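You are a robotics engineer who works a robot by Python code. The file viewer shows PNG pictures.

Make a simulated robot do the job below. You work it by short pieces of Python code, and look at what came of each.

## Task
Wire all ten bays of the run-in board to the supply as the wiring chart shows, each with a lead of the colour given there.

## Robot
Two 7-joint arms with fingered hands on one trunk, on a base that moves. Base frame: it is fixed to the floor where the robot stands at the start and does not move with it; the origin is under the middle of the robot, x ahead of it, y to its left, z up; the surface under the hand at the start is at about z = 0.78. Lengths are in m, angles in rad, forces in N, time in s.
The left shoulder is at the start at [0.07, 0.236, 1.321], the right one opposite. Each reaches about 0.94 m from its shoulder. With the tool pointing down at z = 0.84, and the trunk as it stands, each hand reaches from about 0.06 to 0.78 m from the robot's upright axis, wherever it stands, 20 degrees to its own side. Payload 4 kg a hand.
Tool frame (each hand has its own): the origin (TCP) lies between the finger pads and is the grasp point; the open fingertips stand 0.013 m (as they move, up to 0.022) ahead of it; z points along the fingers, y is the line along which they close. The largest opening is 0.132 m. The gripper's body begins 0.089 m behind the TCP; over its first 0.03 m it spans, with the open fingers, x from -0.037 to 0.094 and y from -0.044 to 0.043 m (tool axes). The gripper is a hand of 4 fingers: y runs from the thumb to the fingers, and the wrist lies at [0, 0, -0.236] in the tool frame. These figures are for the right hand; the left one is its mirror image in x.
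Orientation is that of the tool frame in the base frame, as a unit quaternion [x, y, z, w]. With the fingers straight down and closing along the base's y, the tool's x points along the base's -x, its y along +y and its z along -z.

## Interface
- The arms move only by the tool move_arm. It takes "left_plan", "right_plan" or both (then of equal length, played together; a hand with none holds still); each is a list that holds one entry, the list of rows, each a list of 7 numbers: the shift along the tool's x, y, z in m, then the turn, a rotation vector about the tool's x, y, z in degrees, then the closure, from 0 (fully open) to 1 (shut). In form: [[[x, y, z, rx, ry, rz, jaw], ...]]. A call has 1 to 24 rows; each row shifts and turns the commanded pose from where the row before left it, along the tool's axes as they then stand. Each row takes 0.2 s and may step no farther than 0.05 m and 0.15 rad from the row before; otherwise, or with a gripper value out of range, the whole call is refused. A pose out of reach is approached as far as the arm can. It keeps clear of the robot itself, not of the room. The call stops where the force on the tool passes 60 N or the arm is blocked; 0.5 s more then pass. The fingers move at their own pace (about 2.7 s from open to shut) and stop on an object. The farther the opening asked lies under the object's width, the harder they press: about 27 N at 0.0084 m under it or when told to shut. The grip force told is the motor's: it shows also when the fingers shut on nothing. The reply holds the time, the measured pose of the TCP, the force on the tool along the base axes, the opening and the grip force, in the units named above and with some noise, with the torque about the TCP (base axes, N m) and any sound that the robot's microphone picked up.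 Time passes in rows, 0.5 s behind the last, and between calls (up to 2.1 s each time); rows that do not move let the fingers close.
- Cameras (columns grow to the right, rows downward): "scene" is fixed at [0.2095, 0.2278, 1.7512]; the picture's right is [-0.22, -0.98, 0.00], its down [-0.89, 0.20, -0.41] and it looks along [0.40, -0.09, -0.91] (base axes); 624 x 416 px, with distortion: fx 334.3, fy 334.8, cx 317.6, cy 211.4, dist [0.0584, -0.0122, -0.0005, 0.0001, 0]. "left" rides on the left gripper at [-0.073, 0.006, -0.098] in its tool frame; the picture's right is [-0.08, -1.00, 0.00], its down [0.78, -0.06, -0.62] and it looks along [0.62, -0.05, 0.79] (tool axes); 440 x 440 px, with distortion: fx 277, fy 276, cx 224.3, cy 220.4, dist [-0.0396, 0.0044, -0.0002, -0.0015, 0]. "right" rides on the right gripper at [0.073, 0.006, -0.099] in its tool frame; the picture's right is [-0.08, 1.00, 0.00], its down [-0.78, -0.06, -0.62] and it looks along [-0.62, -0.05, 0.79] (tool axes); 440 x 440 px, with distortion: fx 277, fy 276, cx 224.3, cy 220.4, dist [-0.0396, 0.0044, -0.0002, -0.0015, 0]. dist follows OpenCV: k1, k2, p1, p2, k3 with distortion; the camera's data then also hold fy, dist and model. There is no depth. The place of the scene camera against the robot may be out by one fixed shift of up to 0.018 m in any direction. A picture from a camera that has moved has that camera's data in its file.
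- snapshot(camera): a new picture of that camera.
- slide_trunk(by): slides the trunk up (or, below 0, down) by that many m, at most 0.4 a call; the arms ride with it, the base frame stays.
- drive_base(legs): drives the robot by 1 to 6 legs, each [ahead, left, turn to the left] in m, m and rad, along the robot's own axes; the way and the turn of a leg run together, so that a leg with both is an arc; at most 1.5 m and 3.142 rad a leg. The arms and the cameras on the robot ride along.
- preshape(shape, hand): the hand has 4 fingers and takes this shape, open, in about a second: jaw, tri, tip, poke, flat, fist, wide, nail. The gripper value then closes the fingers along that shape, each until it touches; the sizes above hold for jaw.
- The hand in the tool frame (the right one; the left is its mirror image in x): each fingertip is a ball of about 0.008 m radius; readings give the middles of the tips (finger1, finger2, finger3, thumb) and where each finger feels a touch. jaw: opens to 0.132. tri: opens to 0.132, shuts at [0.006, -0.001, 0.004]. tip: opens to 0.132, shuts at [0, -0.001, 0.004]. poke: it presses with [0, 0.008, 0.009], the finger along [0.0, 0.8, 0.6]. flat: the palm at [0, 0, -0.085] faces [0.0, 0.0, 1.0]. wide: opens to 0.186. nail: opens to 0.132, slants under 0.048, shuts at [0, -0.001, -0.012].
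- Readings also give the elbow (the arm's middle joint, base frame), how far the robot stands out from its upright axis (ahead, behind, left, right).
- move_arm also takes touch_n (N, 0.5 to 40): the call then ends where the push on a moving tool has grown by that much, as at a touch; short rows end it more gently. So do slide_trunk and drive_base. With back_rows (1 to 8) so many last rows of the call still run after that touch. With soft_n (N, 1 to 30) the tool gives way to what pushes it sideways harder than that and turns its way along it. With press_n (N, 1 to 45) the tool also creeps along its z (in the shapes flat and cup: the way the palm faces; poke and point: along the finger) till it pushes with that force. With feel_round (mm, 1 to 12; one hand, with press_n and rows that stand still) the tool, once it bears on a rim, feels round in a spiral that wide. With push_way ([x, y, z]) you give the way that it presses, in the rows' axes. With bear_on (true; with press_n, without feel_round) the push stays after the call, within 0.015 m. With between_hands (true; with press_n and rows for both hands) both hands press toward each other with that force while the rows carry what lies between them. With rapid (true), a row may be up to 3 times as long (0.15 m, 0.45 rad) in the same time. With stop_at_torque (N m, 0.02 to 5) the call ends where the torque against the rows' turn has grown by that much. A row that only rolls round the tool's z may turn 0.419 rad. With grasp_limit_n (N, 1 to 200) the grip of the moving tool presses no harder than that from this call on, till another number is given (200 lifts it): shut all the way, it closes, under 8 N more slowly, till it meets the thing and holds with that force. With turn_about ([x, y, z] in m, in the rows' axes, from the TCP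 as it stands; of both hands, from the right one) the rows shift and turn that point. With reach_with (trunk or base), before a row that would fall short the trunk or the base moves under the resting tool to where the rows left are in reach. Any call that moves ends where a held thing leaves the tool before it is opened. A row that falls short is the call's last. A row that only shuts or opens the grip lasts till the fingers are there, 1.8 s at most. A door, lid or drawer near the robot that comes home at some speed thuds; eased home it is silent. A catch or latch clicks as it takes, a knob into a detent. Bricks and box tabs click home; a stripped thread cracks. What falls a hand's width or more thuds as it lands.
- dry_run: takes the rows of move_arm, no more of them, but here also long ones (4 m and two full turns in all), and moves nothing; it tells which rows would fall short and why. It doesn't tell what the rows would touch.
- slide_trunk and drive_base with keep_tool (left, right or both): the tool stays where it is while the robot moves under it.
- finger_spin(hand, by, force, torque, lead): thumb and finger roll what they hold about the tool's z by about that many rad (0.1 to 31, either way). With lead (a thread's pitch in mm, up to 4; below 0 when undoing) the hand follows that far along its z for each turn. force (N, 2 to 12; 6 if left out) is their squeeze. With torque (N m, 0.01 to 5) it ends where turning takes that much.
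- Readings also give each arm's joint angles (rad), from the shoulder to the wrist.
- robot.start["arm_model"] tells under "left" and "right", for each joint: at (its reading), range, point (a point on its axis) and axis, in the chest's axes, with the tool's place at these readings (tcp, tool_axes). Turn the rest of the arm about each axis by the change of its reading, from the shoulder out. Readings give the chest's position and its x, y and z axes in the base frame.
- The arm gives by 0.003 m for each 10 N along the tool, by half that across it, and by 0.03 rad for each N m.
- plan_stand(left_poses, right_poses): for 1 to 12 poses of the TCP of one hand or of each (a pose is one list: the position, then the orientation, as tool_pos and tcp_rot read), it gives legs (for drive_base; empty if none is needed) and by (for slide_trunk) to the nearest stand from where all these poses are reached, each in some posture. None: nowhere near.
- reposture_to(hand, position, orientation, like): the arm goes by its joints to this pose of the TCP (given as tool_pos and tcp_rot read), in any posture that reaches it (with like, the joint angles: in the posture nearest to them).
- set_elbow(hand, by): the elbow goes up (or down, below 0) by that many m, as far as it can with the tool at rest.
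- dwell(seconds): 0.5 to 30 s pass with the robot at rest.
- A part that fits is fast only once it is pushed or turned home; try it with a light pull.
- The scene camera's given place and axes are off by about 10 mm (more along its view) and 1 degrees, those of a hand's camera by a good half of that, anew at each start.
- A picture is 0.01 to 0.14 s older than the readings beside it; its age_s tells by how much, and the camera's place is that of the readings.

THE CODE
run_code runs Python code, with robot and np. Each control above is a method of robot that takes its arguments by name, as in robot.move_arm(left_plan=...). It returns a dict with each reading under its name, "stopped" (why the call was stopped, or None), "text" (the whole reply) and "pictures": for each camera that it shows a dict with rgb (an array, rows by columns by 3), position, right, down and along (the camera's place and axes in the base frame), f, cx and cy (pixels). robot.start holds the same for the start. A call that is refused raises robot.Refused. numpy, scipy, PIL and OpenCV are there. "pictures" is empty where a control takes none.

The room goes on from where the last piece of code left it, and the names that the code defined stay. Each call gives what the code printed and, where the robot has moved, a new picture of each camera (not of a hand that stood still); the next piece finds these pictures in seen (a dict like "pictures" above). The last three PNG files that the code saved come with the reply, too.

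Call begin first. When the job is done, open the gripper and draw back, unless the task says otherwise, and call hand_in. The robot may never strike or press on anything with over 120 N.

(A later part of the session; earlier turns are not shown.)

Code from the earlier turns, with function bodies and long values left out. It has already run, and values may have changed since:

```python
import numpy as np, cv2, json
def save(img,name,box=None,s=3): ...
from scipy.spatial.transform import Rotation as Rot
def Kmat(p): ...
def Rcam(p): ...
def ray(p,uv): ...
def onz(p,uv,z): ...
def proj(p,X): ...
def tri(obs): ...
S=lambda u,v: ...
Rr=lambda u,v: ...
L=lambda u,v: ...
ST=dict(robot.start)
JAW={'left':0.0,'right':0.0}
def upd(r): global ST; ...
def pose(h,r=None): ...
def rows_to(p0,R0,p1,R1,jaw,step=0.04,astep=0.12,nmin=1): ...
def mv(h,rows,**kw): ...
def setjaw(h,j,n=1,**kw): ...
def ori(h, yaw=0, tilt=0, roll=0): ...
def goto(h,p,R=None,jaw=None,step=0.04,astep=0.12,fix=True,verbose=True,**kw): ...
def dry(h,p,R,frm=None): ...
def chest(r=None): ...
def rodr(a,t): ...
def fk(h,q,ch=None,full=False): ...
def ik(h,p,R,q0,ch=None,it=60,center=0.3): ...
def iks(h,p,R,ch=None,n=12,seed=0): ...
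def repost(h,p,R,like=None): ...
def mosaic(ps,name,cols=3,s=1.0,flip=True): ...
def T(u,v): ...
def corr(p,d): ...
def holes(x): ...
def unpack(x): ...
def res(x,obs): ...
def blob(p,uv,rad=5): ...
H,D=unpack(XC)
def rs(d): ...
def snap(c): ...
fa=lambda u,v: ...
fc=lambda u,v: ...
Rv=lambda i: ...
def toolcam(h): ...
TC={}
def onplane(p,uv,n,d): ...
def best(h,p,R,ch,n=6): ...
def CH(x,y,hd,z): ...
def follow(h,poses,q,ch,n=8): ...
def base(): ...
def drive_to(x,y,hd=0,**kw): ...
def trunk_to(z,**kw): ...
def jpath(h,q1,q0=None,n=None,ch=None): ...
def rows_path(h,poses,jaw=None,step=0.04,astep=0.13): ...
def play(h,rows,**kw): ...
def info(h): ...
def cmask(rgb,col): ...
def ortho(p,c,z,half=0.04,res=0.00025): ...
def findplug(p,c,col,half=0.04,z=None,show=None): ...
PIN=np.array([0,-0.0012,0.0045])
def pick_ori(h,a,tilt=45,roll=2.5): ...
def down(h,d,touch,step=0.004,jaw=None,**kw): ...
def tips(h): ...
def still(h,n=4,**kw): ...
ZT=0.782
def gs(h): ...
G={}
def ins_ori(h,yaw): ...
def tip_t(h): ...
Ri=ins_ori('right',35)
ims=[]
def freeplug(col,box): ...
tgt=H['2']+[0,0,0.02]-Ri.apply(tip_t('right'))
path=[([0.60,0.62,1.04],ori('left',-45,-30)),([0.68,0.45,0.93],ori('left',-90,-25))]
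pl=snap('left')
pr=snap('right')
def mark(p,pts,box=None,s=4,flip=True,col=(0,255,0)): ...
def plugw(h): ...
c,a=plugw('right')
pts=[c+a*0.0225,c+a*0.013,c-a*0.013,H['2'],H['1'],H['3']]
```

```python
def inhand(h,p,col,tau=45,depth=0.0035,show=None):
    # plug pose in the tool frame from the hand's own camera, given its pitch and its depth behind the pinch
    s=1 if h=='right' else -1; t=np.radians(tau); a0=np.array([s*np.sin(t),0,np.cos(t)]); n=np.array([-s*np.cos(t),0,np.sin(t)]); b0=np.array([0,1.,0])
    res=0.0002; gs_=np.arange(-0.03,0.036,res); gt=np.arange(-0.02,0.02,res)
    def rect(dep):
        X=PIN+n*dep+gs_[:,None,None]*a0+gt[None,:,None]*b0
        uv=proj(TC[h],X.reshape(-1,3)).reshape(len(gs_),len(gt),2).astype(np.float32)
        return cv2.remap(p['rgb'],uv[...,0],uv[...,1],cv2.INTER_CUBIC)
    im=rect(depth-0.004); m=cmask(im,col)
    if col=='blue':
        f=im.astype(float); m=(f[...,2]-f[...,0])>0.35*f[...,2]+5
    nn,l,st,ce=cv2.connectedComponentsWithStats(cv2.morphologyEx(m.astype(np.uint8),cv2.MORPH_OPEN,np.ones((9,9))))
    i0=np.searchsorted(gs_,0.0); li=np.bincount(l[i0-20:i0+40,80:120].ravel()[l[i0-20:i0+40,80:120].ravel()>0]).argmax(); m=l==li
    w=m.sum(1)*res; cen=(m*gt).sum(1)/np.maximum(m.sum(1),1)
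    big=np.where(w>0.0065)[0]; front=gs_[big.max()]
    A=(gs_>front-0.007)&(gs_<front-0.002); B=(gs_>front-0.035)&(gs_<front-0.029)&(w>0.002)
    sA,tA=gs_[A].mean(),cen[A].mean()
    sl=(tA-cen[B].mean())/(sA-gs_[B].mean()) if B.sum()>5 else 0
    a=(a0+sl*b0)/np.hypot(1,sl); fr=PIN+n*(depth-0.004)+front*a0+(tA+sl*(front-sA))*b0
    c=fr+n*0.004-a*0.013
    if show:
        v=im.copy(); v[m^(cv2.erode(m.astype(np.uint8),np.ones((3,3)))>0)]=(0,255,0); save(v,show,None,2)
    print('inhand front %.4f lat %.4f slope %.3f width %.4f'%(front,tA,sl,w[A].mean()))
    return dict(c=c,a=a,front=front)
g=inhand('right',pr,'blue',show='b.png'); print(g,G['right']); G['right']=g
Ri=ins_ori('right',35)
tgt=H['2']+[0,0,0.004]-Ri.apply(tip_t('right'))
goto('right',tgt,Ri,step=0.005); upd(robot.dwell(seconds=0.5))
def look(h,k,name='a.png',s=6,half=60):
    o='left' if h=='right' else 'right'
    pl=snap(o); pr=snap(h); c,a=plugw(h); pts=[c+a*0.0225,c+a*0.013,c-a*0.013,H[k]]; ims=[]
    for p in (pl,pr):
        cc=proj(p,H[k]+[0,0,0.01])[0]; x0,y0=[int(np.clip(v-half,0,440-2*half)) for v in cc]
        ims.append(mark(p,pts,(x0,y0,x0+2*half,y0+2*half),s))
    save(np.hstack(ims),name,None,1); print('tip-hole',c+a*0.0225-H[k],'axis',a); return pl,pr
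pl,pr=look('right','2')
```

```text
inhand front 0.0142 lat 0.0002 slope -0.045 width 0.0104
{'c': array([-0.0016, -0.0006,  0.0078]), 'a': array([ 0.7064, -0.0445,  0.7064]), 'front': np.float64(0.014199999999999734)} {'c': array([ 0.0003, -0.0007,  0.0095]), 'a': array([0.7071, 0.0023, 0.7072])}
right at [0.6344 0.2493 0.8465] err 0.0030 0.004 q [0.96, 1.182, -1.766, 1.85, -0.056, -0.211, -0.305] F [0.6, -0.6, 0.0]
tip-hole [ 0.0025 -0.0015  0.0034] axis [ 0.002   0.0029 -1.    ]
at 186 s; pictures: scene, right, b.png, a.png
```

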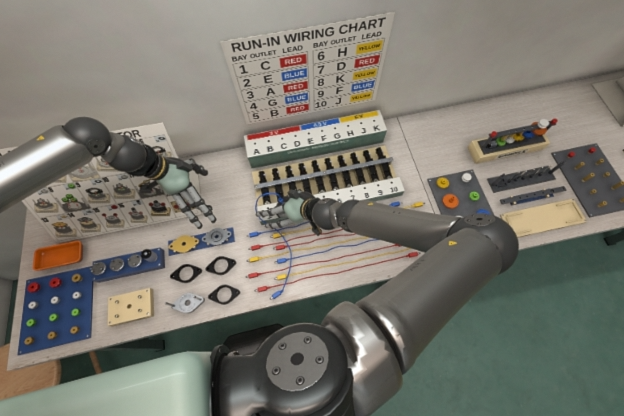

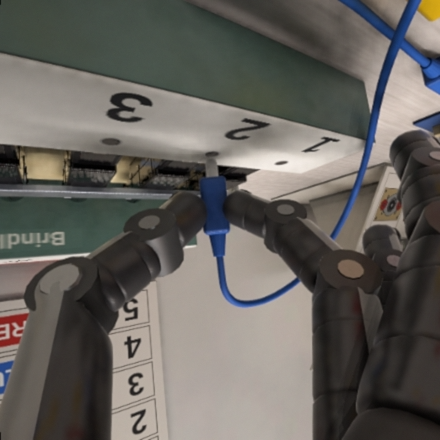

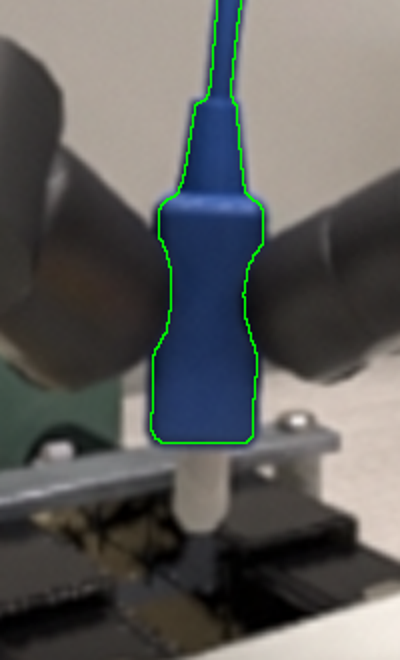

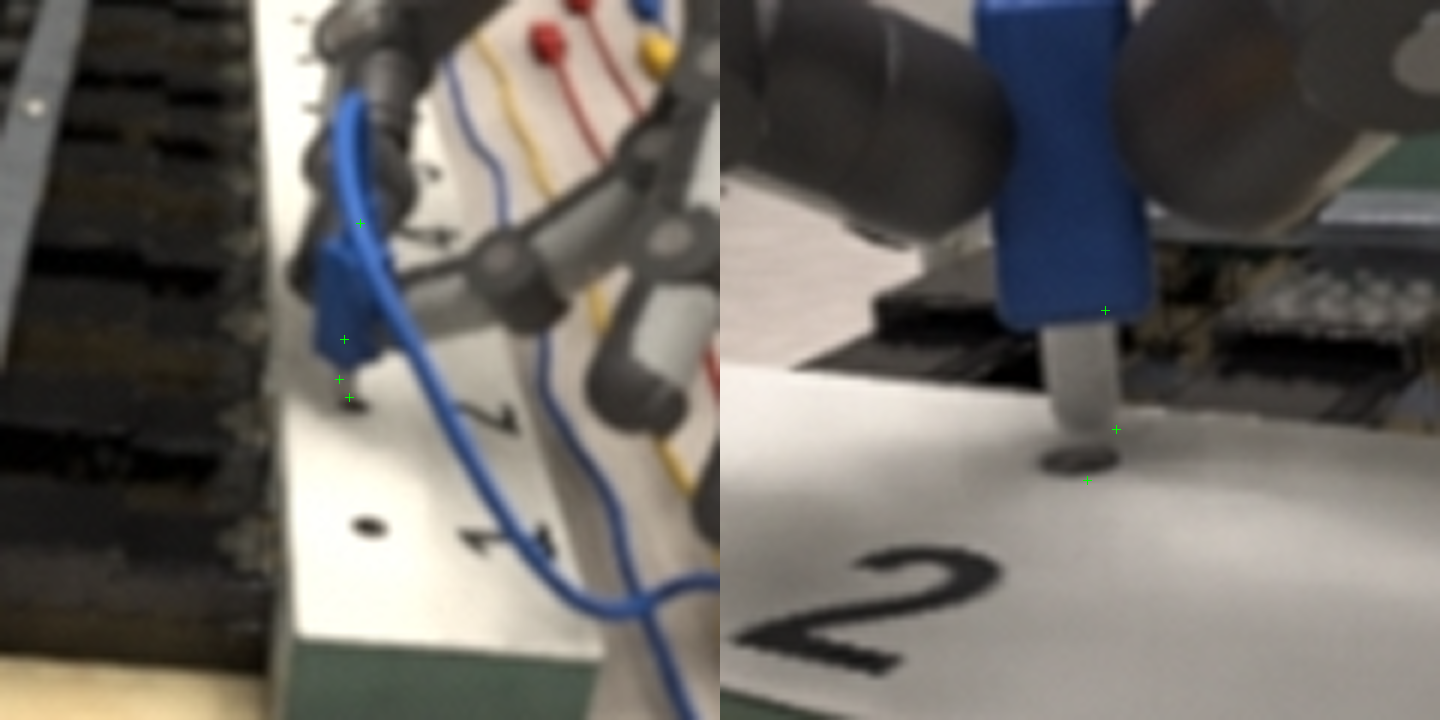

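```python
def campose(h,p):
    # tool pose from the camera's reported place
    R=Rot.from_matrix(Rcam(p)@Rcam(TC[h]).T); return np.array(p['position'])-R.apply(TC[h]['position']),R
print(campose('right',pr)[0],pose('right')[0])
F0=still('right'); print(F0)
r=down('right',0.014,3,step=0.001); print(r['stopped'],r['right_tool_pos'],r['right_wrist_force'],[l for l in r['text'].split('\n') if 'sound' in l or 'click' in l or 'hear' in l])
print(still('right')); gs('right')
pl,pr=look('right','2'); print(campose('right',pr)[0])
```

```text
[0.6329 0.251  0.8473] [0.6342 0.249  0.8465]
[-0.04  0.2   0.14]
stopped in row 5 (right hand): the force on the tool changed by as much as was asked; the commanded pose now lies on the row's line, as far along as the tool got [0.6326, 0.2505, 0.8436] [0.0, -1.3, 0.4] []
[-0.16  0.41  0.66]
189.7 [ 0.0227  0.0773  0.0035  0.0001  0.0104  0.0049 -0.0235  0.0777  0.0041  0.0003 -0.012   0.0025] 12.2 0.0071 [None, [0.0005, 0.0061, 0.0051], None, [-0.0007, -0.0063, 0.0044]]
tip-hole [ 0.0019 -0.0001  0.0008] axis [ 0.002   0.0029 -1.    ]
[0.6317 0.2511 0.8433]
at 190 s; pictures: scene, a.png
```

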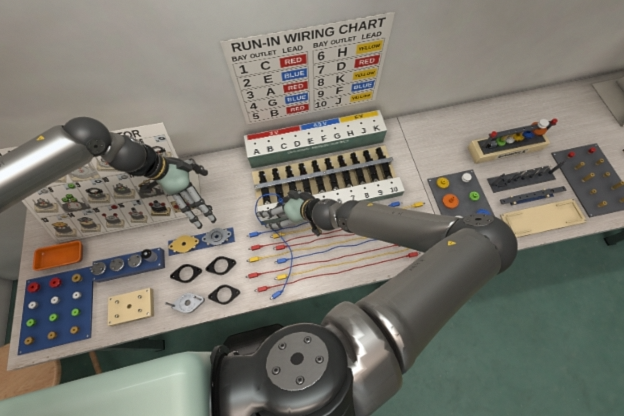

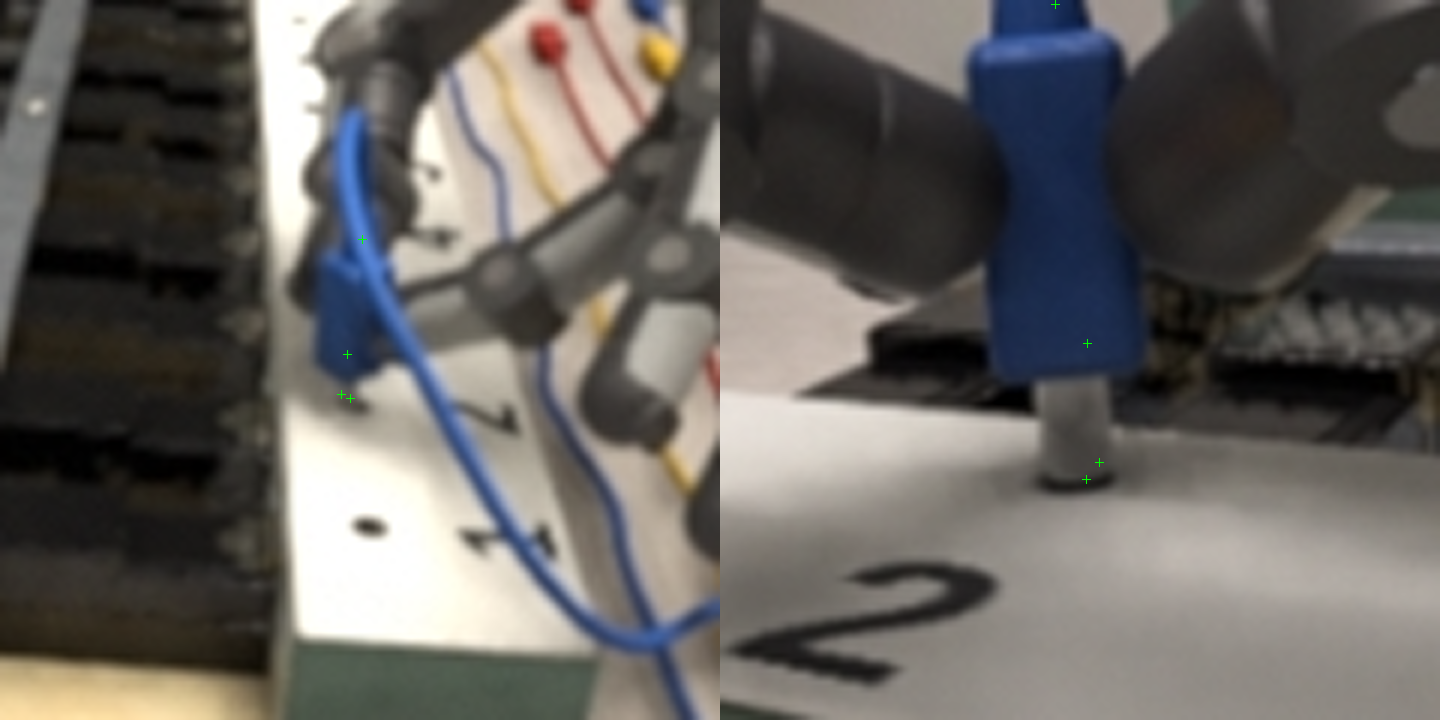

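```python
def shift(h,d,n=1,hold=0,**kw):
    p0,R0=pose(h); row=[float(x) for x in R0.inv().apply(np.array(d,float)/n)]+[0,0,0,JAW[h]]
    return mv(h,[row]*n+[[0,0,0,0,0,0,JAW[h]]]*hold,**kw)
def extra(r): return [l for l in r['text'].split('\n') if not l.split(':')[0] in r]
shift('right',[-0.0006,-0.0004,0])
for i in range(4):
    r=shift('right',[0,0,-0.001],1,3); print(r['right_tool_pos'],r['right_mean force'],r['right_ft_torque'],r['stopped'],extra(r))
    if r['right_mean force'][2]>7: break
pl,pr=look('right','2'); print(campose('right',pr)[0])
```

```text
[0.632, 0.2502, 0.8428] [-0.44, -0.36, 1.31] [-0.06, -0.02, 0.01] None []
[0.6321, 0.2513, 0.8429] [-0.36, -0.26, 2.11] [-0.01, 0.0, -0.02] None []
[0.632, 0.2509, 0.842] [-0.46, -0.42, 3.71] [0.01, -0.02, -0.02] None []
[0.6338, 0.251, 0.8403] [-1.28, 0.01, 3.58] [0.0, 0.03, 0.01] None []
tip-hole [ 0.0021  0.0005 -0.0028] axis [ 0.002   0.0029 -1.    ]
[0.6322 0.2511 0.8408]
at 195 s; pictures: scene, a.png
```

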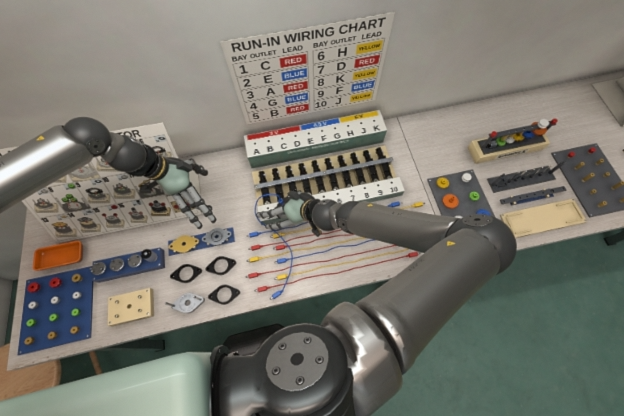

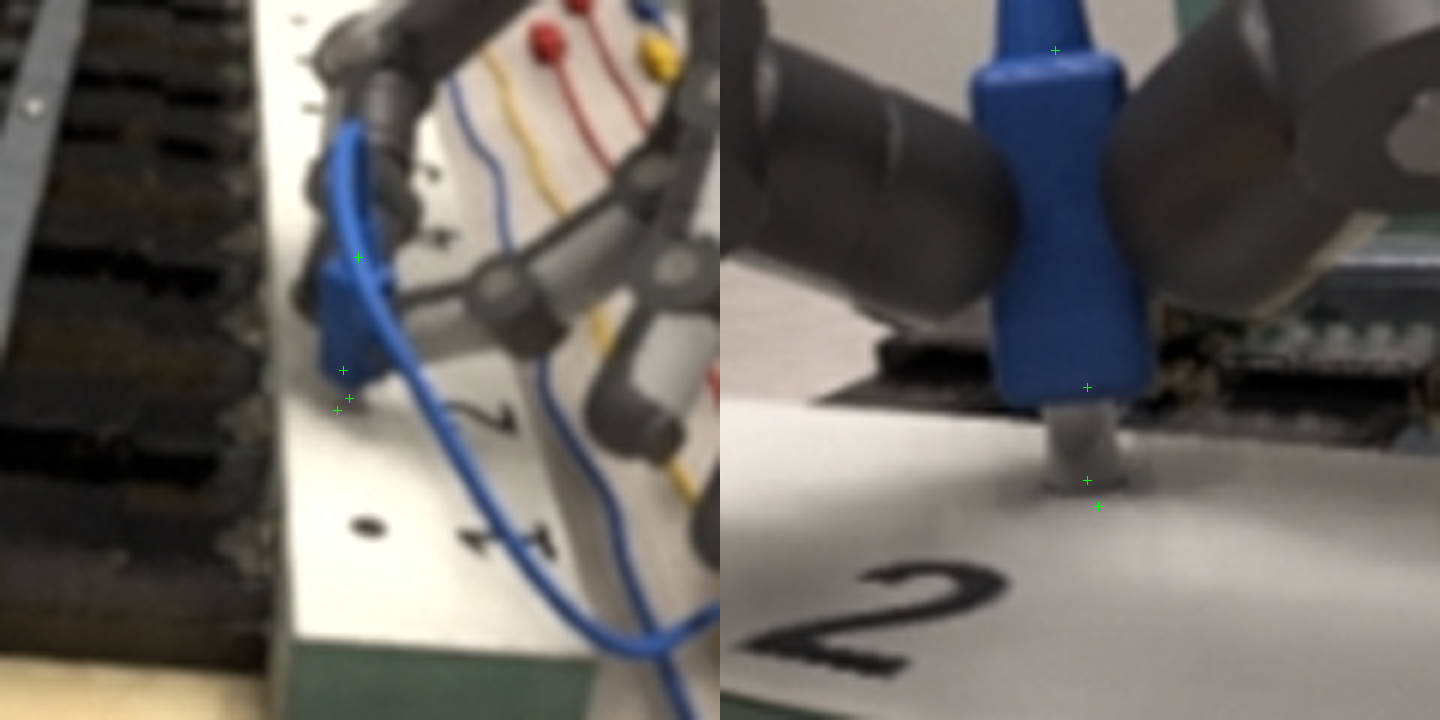

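```python
for i in range(4):
    r=shift('right',[0,0,-0.001],1,3); print(r['right_tool_pos'],r['right_mean force'],r['right_ft_torque'],r['stopped'],extra(r))
    if r['right_mean force'][2]>8: break
gs('right')
pl,pr=look('right','2'); print(campose('right',pr)[0])
```

```text
[0.6325, 0.2504, 0.8405] [-1.06, -0.38, 4.91] [0.02, 0.02, -0.03] None []
[0.6318, 0.2507, 0.8412] [-1.2, -0.23, 5.69] [0.04, 0.0, -0.01] None []
[0.6319, 0.2509, 0.8408] [-1.27, -0.73, 6.35] [0.02, -0.02, -0.01] None []
[0.6322, 0.2513, 0.8394] [-1.48, -0.77, 7.07] [0.05, 0.0, 0.0] None []
198.1 [ 0.0234  0.0777  0.0034  0.0001  0.0104  0.0049 -0.0224  0.0782  0.0026  0.0003 -0.012   0.0025] 26.9 0.0082 [None, [-0.0001, 0.0068, 0.0039], None, [0.0003, -0.0047, 0.003]]
tip-hole [ 0.0006  0.0008 -0.0037] axis [ 0.006  0.005 -1.   ]
[0.6321 0.2511 0.8401]
at 198 s; pictures: scene, a.png
```

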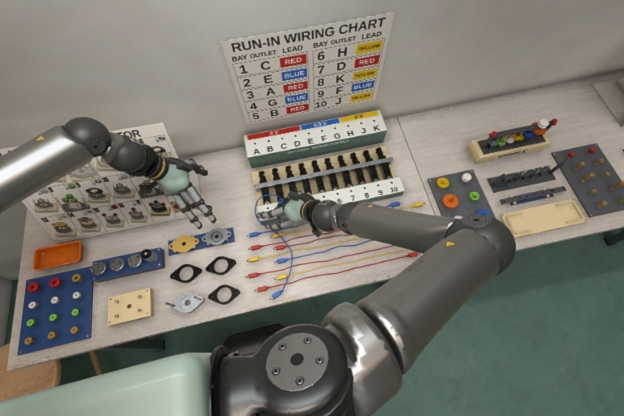

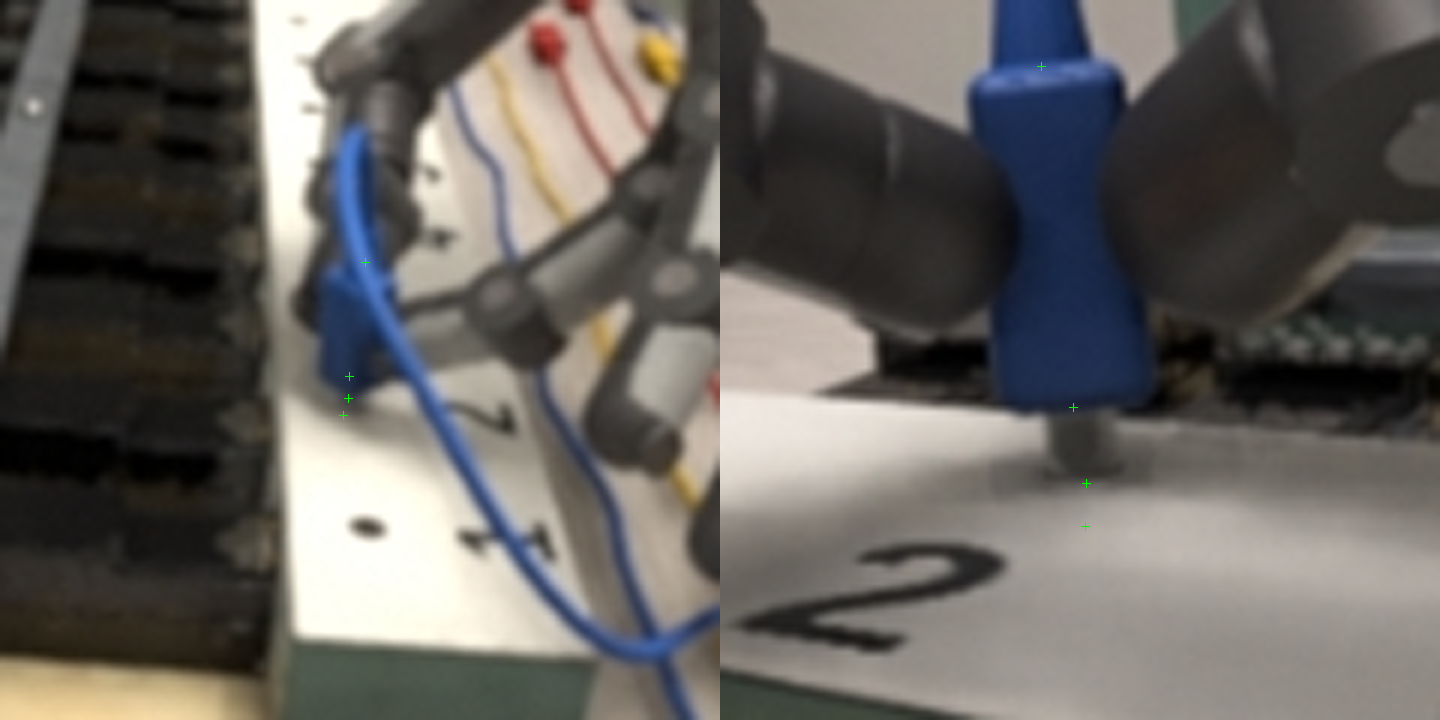

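```python
for i in range(6):
    r=shift('right',[0,0,-0.0015],1,3); print(r['right_tool_pos'],r['right_mean force'],r['right_ft_torque'],r['right_finger_force'],r['stopped'],extra(r))
    if r['right_mean force'][2]>13 or extra(r): break
gs('right')
pl,pr=look('right','2'); print(campose('right',pr)[0])
```

```text
[0.6324, 0.2517, 0.8382] [-2.06, -0.98, 10.07] [0.01, -0.03, -0.01] 26.4 None []
[0.6331, 0.2502, 0.8386] [-2.26, -1.81, 11.61] [0.02, -0.01, 0.01] 27.3 None []
[0.6322, 0.2511, 0.8352] [-1.34, -1.45, 8.86] [0.01, -0.03, 0.0] 26.9 None []
[0.632, 0.2507, 0.8338] [-2.31, -0.86, 9.71] [0.06, -0.01, -0.01] 27.1 None []
[0.6318, 0.2506, 0.8335] [-2.87, -1.73, 11.41] [0.02, -0.02, 0.0] 26.9 None []
[0.631, 0.2506, 0.8332] [-2.72, -1.56, 13.85] [0.03, -0.01, 0.04] 27.1 None []
203.5 [ 0.0234  0.0777  0.0034 -0.0001  0.0113  0.0037 -0.0224  0.0782  0.0026  0.0003 -0.012   0.0025] 27.1 0.0085 [None, [0.0003, 0.0065, 0.0046], None, [0.0001, -0.0047, 0.0029]]
tip-hole [-0.0007  0.0001 -0.0099] axis [ 0.0042  0.0044 -1.    ]
[0.6308 0.2505 0.8334]
at 204 s; pictures: scene, right, a.png
```

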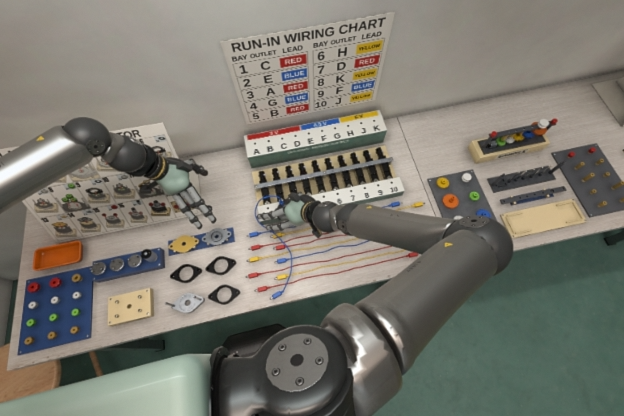

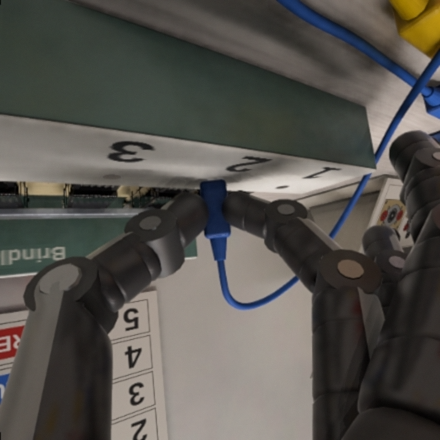

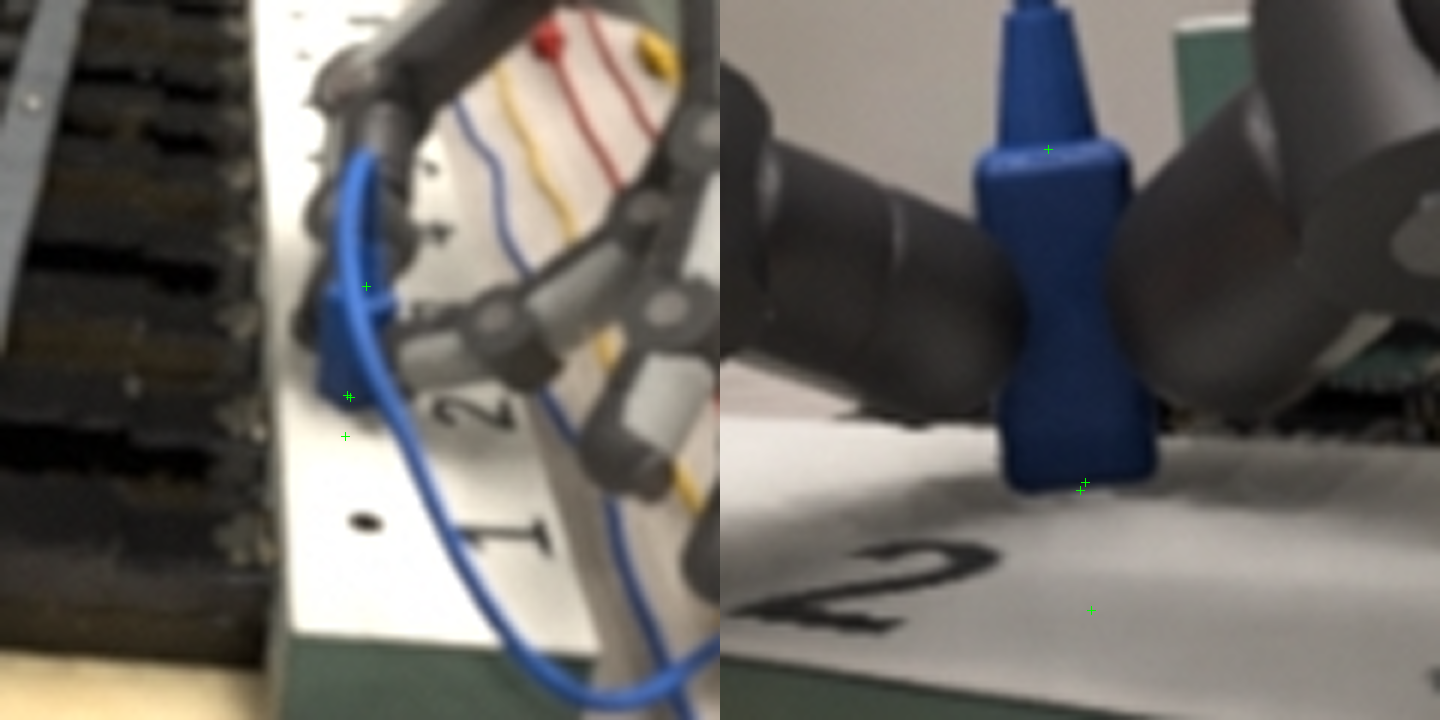

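```python
r=shift('right',[0,0,-0.002],1,3); print(r['right_tool_pos'],r['right_mean force'],extra(r))
for i in range(8):
    F=np.array(r['right_mean force']); d=0.004 if F[2]>7 else 0.0015
    r=shift('right',[0,0,d],1,3); print(d,r['right_tool_pos'],r['right_mean force'],r['right_finger_force'],r['stopped'],extra(r))
    if r['right_mean force'][2]<-1.5: break
pl,pr=look('right','2'); print(campose('right',pr)[0])
```

```text
[0.6311, 0.2508, 0.833] [-3.9, -3.24, 15.41] []
0.004 [0.6312, 0.2507, 0.8333] [-4.04, -2.56, 11.64] 27.1 None []
0.004 [0.631, 0.2512, 0.8339] [-3.07, -2.35, 4.91] 27.1 None []
0.0015 [0.631, 0.2511, 0.8341] [-1.68, -1.62, 2.35] 26.7 None []
0.0015 [0.6307, 0.2501, 0.8344] [-2.33, -1.64, -0.52] 26.9 None []
0.0015 [0.6323, 0.2516, 0.8358] [-0.31, -0.23, -6.0] 26.9 None []
tip-hole [ 0.0003  0.001  -0.0074] axis [-0.0062 -0.0008 -1.    ]
[0.6308 0.2515 0.8355]
at 209 s; pictures: scene, a.png
```

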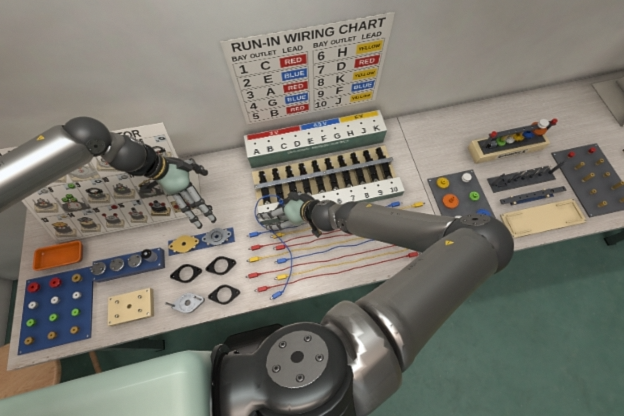

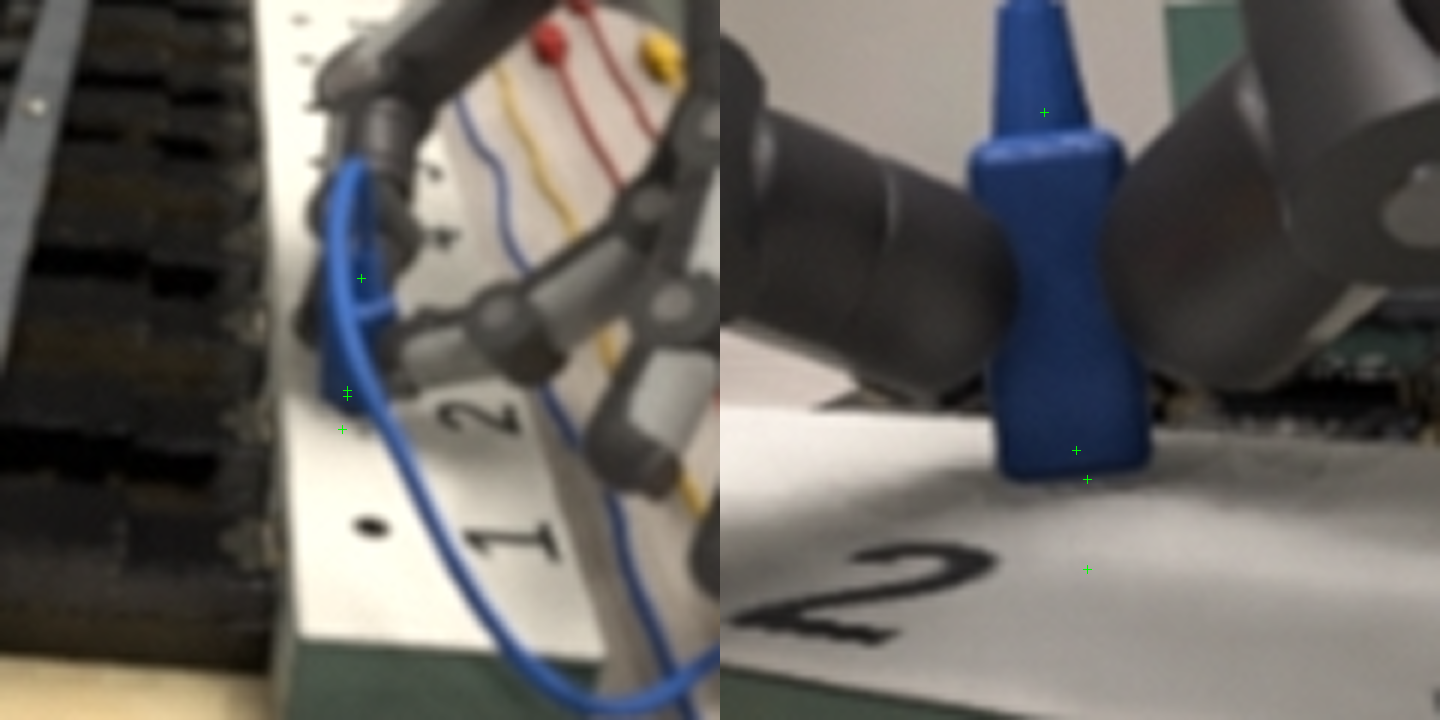

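```python
for i in range(8):
    r=shift('right',[0,0,-0.003],1,3); print(r['right_tool_pos'],r['right_mean force'])
    if r['right_mean force'][2]>11: break
for i in range(6):
    r=shift('right',[0,0,0.003],1,3); print(r['right_tool_pos'],r['right_mean force'])
    if r['right_mean force'][2]<4: break
r=setjaw('right',0.84,4); gs('right'); print(r['right_mean force'],r['right_tool_pos'])
pl,pr=look('right','2','b.png')
r=mv('right',[[0,0,-0.008,0,0,0,0.84]]*5); info('right')
pl,pr=look('right','2')
```

```text
[0.6321, 0.2514, 0.8356] [-1.95, -0.06, -0.25]
[0.6315, 0.2506, 0.8352] [-1.37, -0.59, 5.74]
[0.6327, 0.2494, 0.8337] [-2.05, -1.41, 9.73]
[0.6317, 0.2513, 0.8334] [-4.03, -2.53, 15.77]
[0.6316, 0.2512, 0.8338] [-4.33, -1.67, 11.51]
[0.6319, 0.2507, 0.8325] [-2.4, -1.01, 5.16]
[0.6316, 0.25, 0.8338] [-1.07, -0.71, 0.7]
218.0 [ 0.0233  0.101  -0.0108  0.0002  0.0177  0.0044 -0.0234  0.1007 -0.011   0.0001 -0.0193  0.0028] 0.0 0.0215 [None, [0.0003, 0.0063, 0.0047], None, [-0.0009, -0.0059, 0.0039]]
[-0.47, 0.08, 0.33] [0.6312, 0.2511, 0.8344]
tip-hole [-0.0007  0.0005 -0.0088] axis [-0.0037 -0.     -1.    ]
right [0.6098, 0.2329, 0.8622] q [0.953, 1.292, -1.737, 1.953, -0.091, -0.209, -0.318] el [0.2685, -0.0631, 1.2566] F [0.1, -0.5, -0.6] w 0.0215 grip 0.0
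tip-hole [-0.0221 -0.0177  0.019 ] axis [-0.0037 -0.     -1.    ]
at 219 s; pictures: scene, right, b.png, a.png
```

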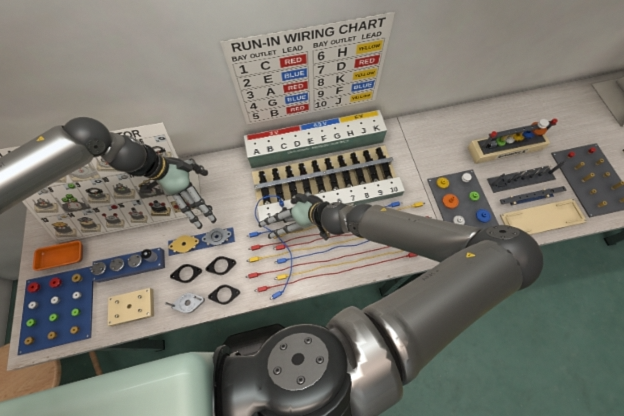

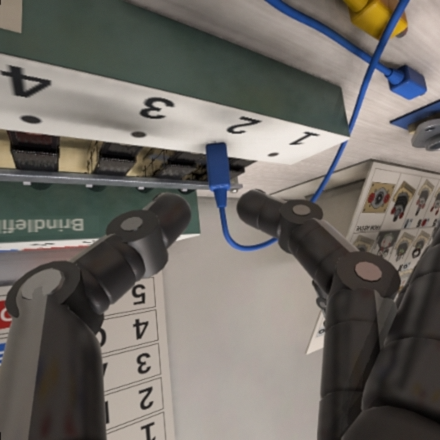

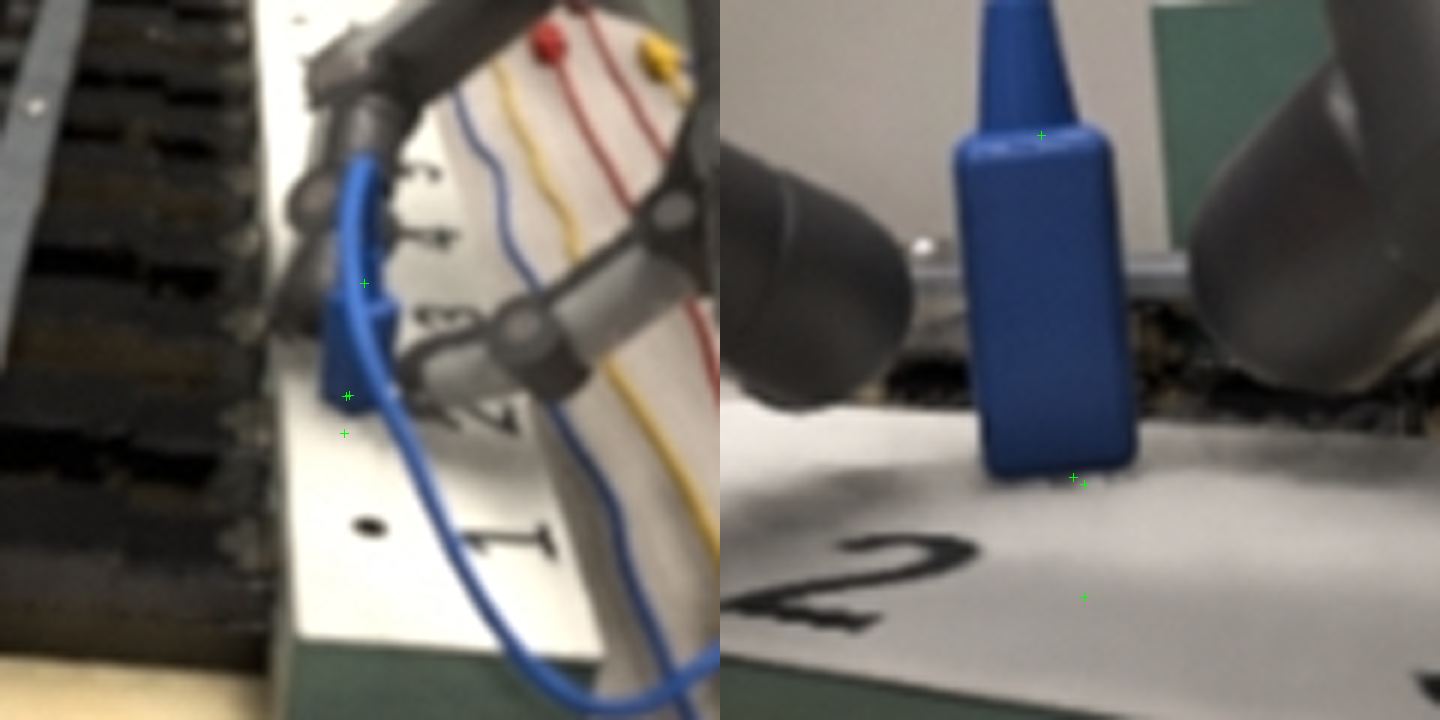

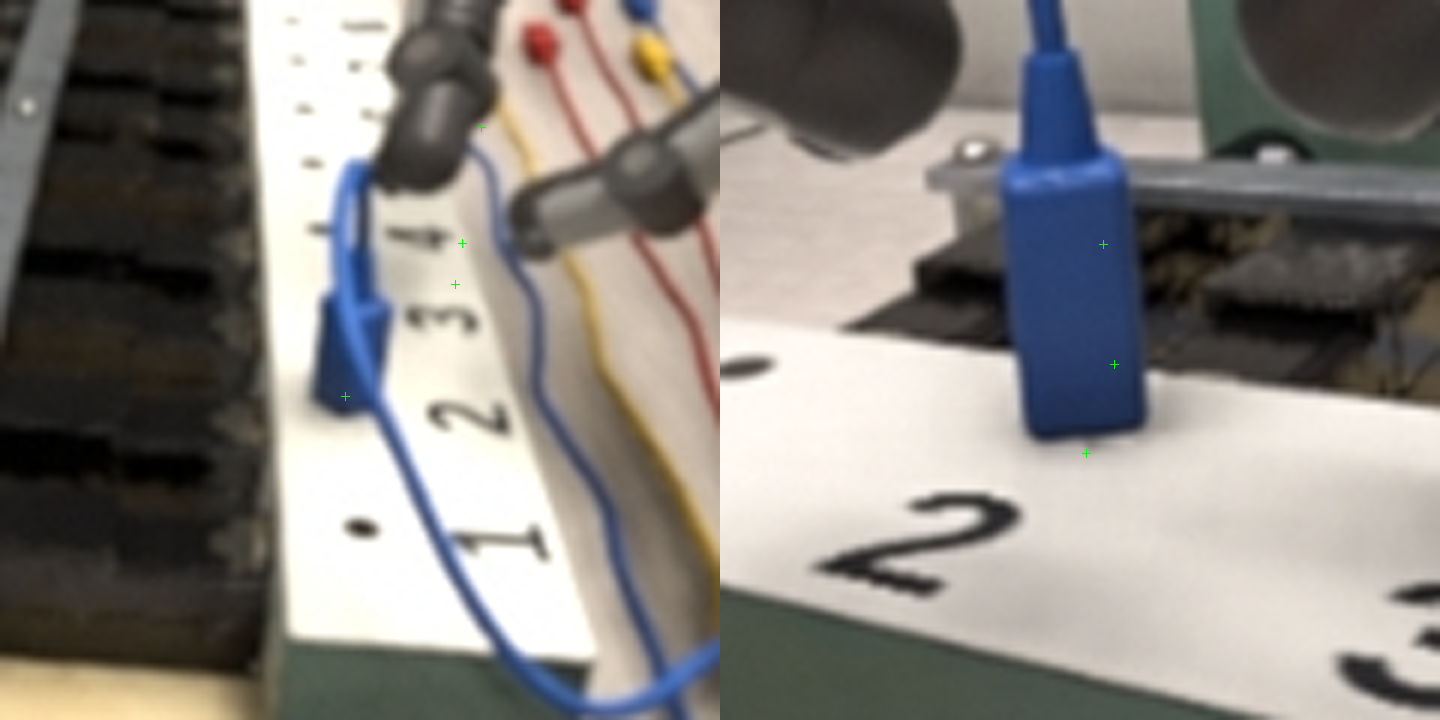

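```python
def park_pose(h):
    b=base(); s=-1 if h=='right' else 1
    return np.r_[b[:2],0]+Rot.from_euler('z',b[2]).apply([0.47,s*0.36,1.08]),ori(h,np.degrees(b[2]),-35)
def park(h,via=()):
    r=play(h,rows_path(h,list(via)+[park_pose(h)])); info(h)
p,R=pose('right'); park('right',[(p+[-0.02,-0.03,0.06],R)])
p,R=pose('left'); setjaw('left',0.84); park('left',[(p+[-0.03,0.05,0.07],R)])
sc=snap('scene'); save(sc['rgb'],'a.png',(230,170,350,310),6)
for st in [(0.05,-0.33,0,1.33),(0.05,-0.4,0,1.33),(0.05,-0.33,25,1.33),(0.1,-0.4,0,1.36),(0.05,-0.25,25,1.33)]:
    sol=iks('left',[0.378,0.317,0.795],ori('left',-66,45),CH(*st),n=10); print(st)
    for o in sol[:3]: print('  ',o[0].round(2),round(o[1],2),o[2].round(2))
```

```text
right [0.5693, 0.1418, 1.0788] q [1.328, 1.534, -1.26, 2.456, -1.229, -0.436, 0.845] el [0.2167, -0.0842, 1.3332] F [0.2, -0.5, 0.2] w 0.0215 grip 0.0
left [0.5684, 0.8599, 1.0809] q [1.326, 1.531, -1.269, 2.429, -1.21, -0.429, 0.805] el [0.2058, 1.0785, 1.3344] F [0.8, -0.9, -0.7] w 0.0213 grip 0.0
(0.05, -0.33, 0, 1.33)
   [-0.1   0.67  0.16  1.43 -0.9  -1.68 -2.02] 0.33 [0.13 0.12 1.06]
   [-0.01  0.74 -0.39  1.35  1.22 -1.69  2.61] 0.24 [0.15 0.13 1.07]
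   [ 0.67 -0.2   1.31  1.41  0.99 -0.16  1.2 ] 0.2 [ 0.34 -0.13  1.06]
(0.05, -0.4, 0, 1.33)
   [ 0.02  0.86 -0.01  1.19 -1.02 -1.44 -1.86] 0.44 [0.16 0.1  1.11]
   [ 0.88 -0.02  1.64  1.27  0.75  0.    0.99] 0.38 [ 0.39 -0.14  1.11]
   [ 0.11  0.49  0.1   1.11  1.26 -1.26  2.13] 0.21 [0.19 0.   1.03]
(0.05, -0.33, 25, 1.33)
   [ 0.63  0.48 -0.69  1.01 -1.   -1.59 -1.86] 0.42 [0.14 0.13 1.09]
   [ 0.55  0.26 -0.72  0.85  1.32 -1.41  2.3 ] 0.15 [0.17 0.06 1.05]
   [ 0.66 -0.27  0.62  0.9   1.23 -0.2   1.55] 0.13 [ 0.26 -0.06  1.08]
(0.1, -0.4, 0, 1.36)
   [-0.13  0.91 -0.06  1.24 -0.98 -1.32 -1.76] 0.49 [0.18 0.11 1.15]
   [ 0.75 -0.04  1.64  1.31  0.71 -0.1   1.06] 0.37 [ 0.41 -0.15  1.11]
   [ 0.59  1.16 -1.33  1.18 -1.18 -0.79 -1.05] 0.29 [0.27 0.14 1.23]
(0.05, -0.25, 25, 1.33)
   [ 0.45  0.4  -0.57  1.25 -0.8  -1.82 -2.02] 0.19 [0.12 0.17 1.05]
   [ 0.62  0.43 -1.27  1.12  1.22 -1.86  2.74] 0.15 [0.15 0.18 1.07]
   [ 0.5  -0.34  0.34  1.04  1.4  -0.32  1.62] 0.06 [ 0.23 -0.03  1.06]
at 229 s; pictures: scene, right, left, a.png
```

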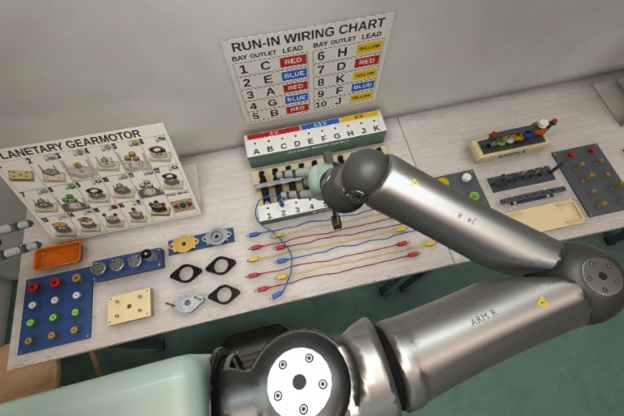

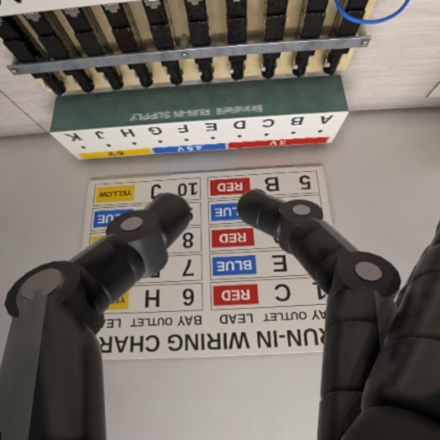

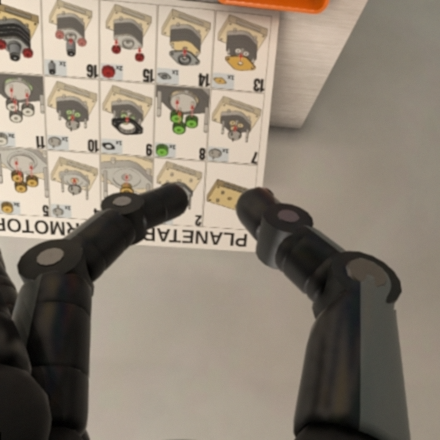

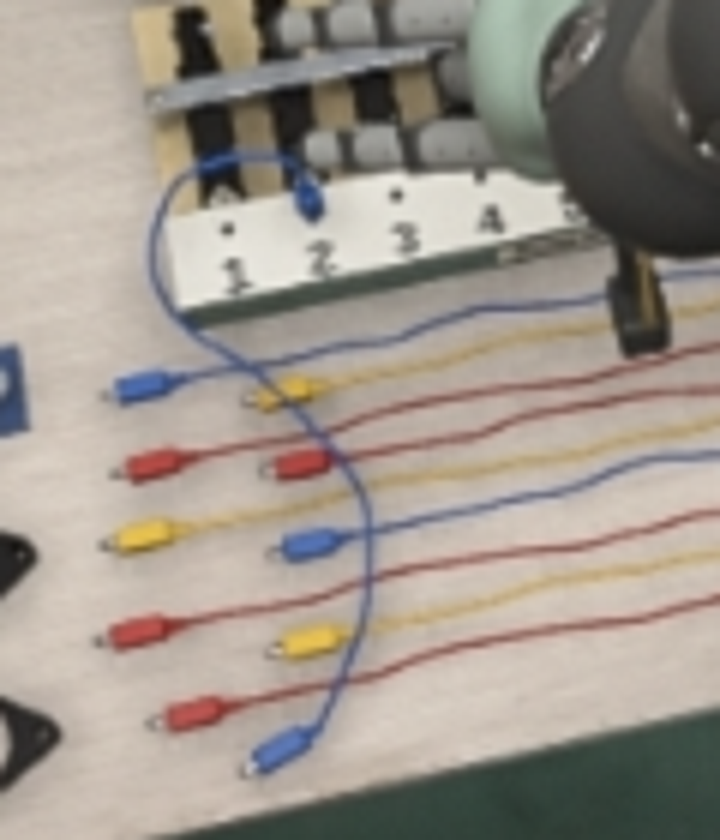

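```python
def goto(h,p,R=None,jaw=None,step=0.04,astep=0.12,verbose=True,frm=None,**kw):
    p=np.array(p,float); p0,R0=frm or pose(h)
    if R is None: R=R0
    j=JAW[h] if jaw is None else jaw
    r=play(h,rows_to(p0,R0,p,R,j,step,astep),**kw)
    p0,R0=pose(h); e=np.linalg.norm(p0-p); ea=(R0.inv()*R).magnitude()
    if verbose or e>0.005 or ea>0.03: print(h,'at',p0,'err %.4f %.3f'%(e,ea),'q',ST[h+'_joint angles'],'F',ST[h+'_wrist_force'])
    return r
def scene_plug(col,near,half=0.05):
    p=snap('scene'); im,X=ortho(p,near,ZT+0.006,half,0.0005); m=cmask(im,col).astype(np.uint8)
    return p,im
A1=onz(sc,(230+281/6-.4,170+750/6-.4),0.788); A2=onz(sc,(230+247/6-.4,170+770/6-.4),0.788); a=(A2-A1)/np.linalg.norm(A2-A1); print(A1,a)
drive_to(0.07,-0.40)
def to_pick(h,c,a,tilt=45,hgt=0.06,run=True):
    Rk=pick_ori(h,a,tilt,1.0); pp=np.r_[c[:2],ZT+hgt]-a*0.015
    q1,e,mg=ik(h,pp,Rk,[-0.1,1.1,-0.6,1.5,-1.0,-1.2,-1.5],center=0.1); print(q1.round(2),round(e,4),round(mg,2))
    path=jpath(h,q1,n=8); path[-1]=(pp,Rk)
    for i,(p,R) in enumerate(path[:-1]): p[2]=max(p[2],0.98 if i<5 else 0.93 if i==5 else 0.89)
    t=robot.dry_run(**{h+'_plan':[rows_path(h,path,step=0.3,astep=0.8)]})['text']; print(t.split('\n')[0]); print(np.array([p for p,R in path]).round(2).tolist())
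    if run and t.startswith('every'): play(h,rows_path(h,path)); info(h); return True
to_pick('left',A1,a)
```

```text
[0.3807 0.3178 0.788 ] [-0.3056  0.9521  0.    ]
base [0.0658, -0.4056, -0.007] None
[ 0.29  1.17 -0.65  1.33 -1.44 -1.05 -1.17] 0.0161 0.03
every row is in reach
[[0.56, -0.0, 1.06], [0.58, 0.04, 1.04], [0.58, 0.09, 1.01], [0.57, 0.14, 0.98], [0.55, 0.18, 0.98], [0.51, 0.23, 0.93], [0.46, 0.27, 0.89], [0.39, 0.3, 0.84]]
left [0.3878, 0.3025, 0.8425] q [0.997, 1.258, -1.674, 1.393, -1.335, -0.742, -0.951] el [0.2492, 0.1478, 1.2574] F [-0.5, 0.4, 0.3] w 0.0213 grip 0.0
at 238 s; pictures: scene, right, left
```

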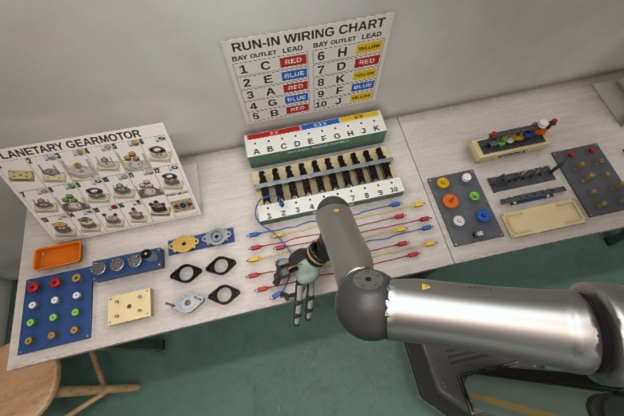

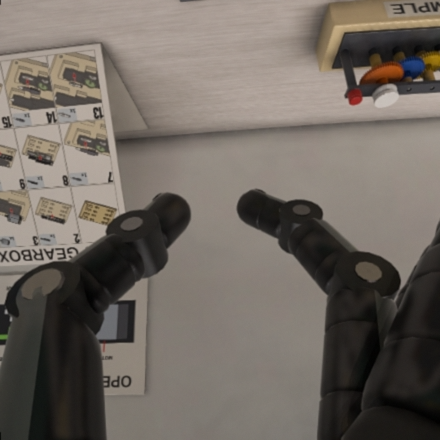

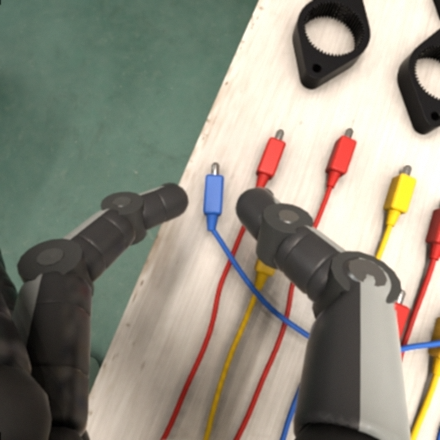

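```python
def align_pick(h,c,col,d=0.0185,tilt=45,roll=1.0,name='a.png'):
    for hgt in (0.035,0.022):
        p=snap(h); f=findplug(p,c,col,show=name)
        c,a,w=f; Rk=pick_ori(h,a,tilt,roll); g=c-a*(d-0.013)
        print('plug',c,a,round(w,4))
        goto(h,np.r_[g[:2],ZT+hgt]-Rk.apply(PIN),Rk,frm=campose(h,p),step=0.015,verbose=False)
    p=snap(h); f=findplug(p,c,col,show=name); c,a2,w=f; g=c-a*(d-0.013); pc,Rc=campose(h,p); e=g-(pc+Rc.apply(PIN)); e[2]=0
    print('plug',c,a2,round(w,4),'rest',e)
    if np.linalg.norm(e)>0.0007: shift(h,e)
    return c,a
c,a=align_pick('left',A1,'blue')
r=down('left',0.02,2.5,step=0.002); print(r['stopped'],tips('left'))
print(still('left'))
p=snap('left'); save(p['rgb'],'b.png',(135,125,295,285),5); print(campose('left',p)[0]+campose('left',p)[1].apply(PIN))
```

```text
plug [0.38   0.3215 0.788 ] [-0.316   0.9487  0.    ] 0.0109
plug [0.3787 0.3212 0.788 ] [-0.3033  0.9529  0.    ] 0.0111
plug [0.3791 0.323  0.788 ] [-0.3046  0.9525  0.    ] 0.0113 rest [0.0002 0.0003 0.    ]
stopped in row 9 (left hand): the force on the tool changed by as much as was asked; the commanded pose now lies on the row's line, as far along as the tool got [[0.2815 0.2875 0.8212]
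 [0.3633 0.3091 0.7915]
 [0.2905 0.2575 0.7891]
 [0.4001 0.3193 0.7915]]
[ 0.17  0.16 -0.01]
[0.3805 0.3149 0.7928]
at 243 s; pictures: scene, left, a.png, b.png
```

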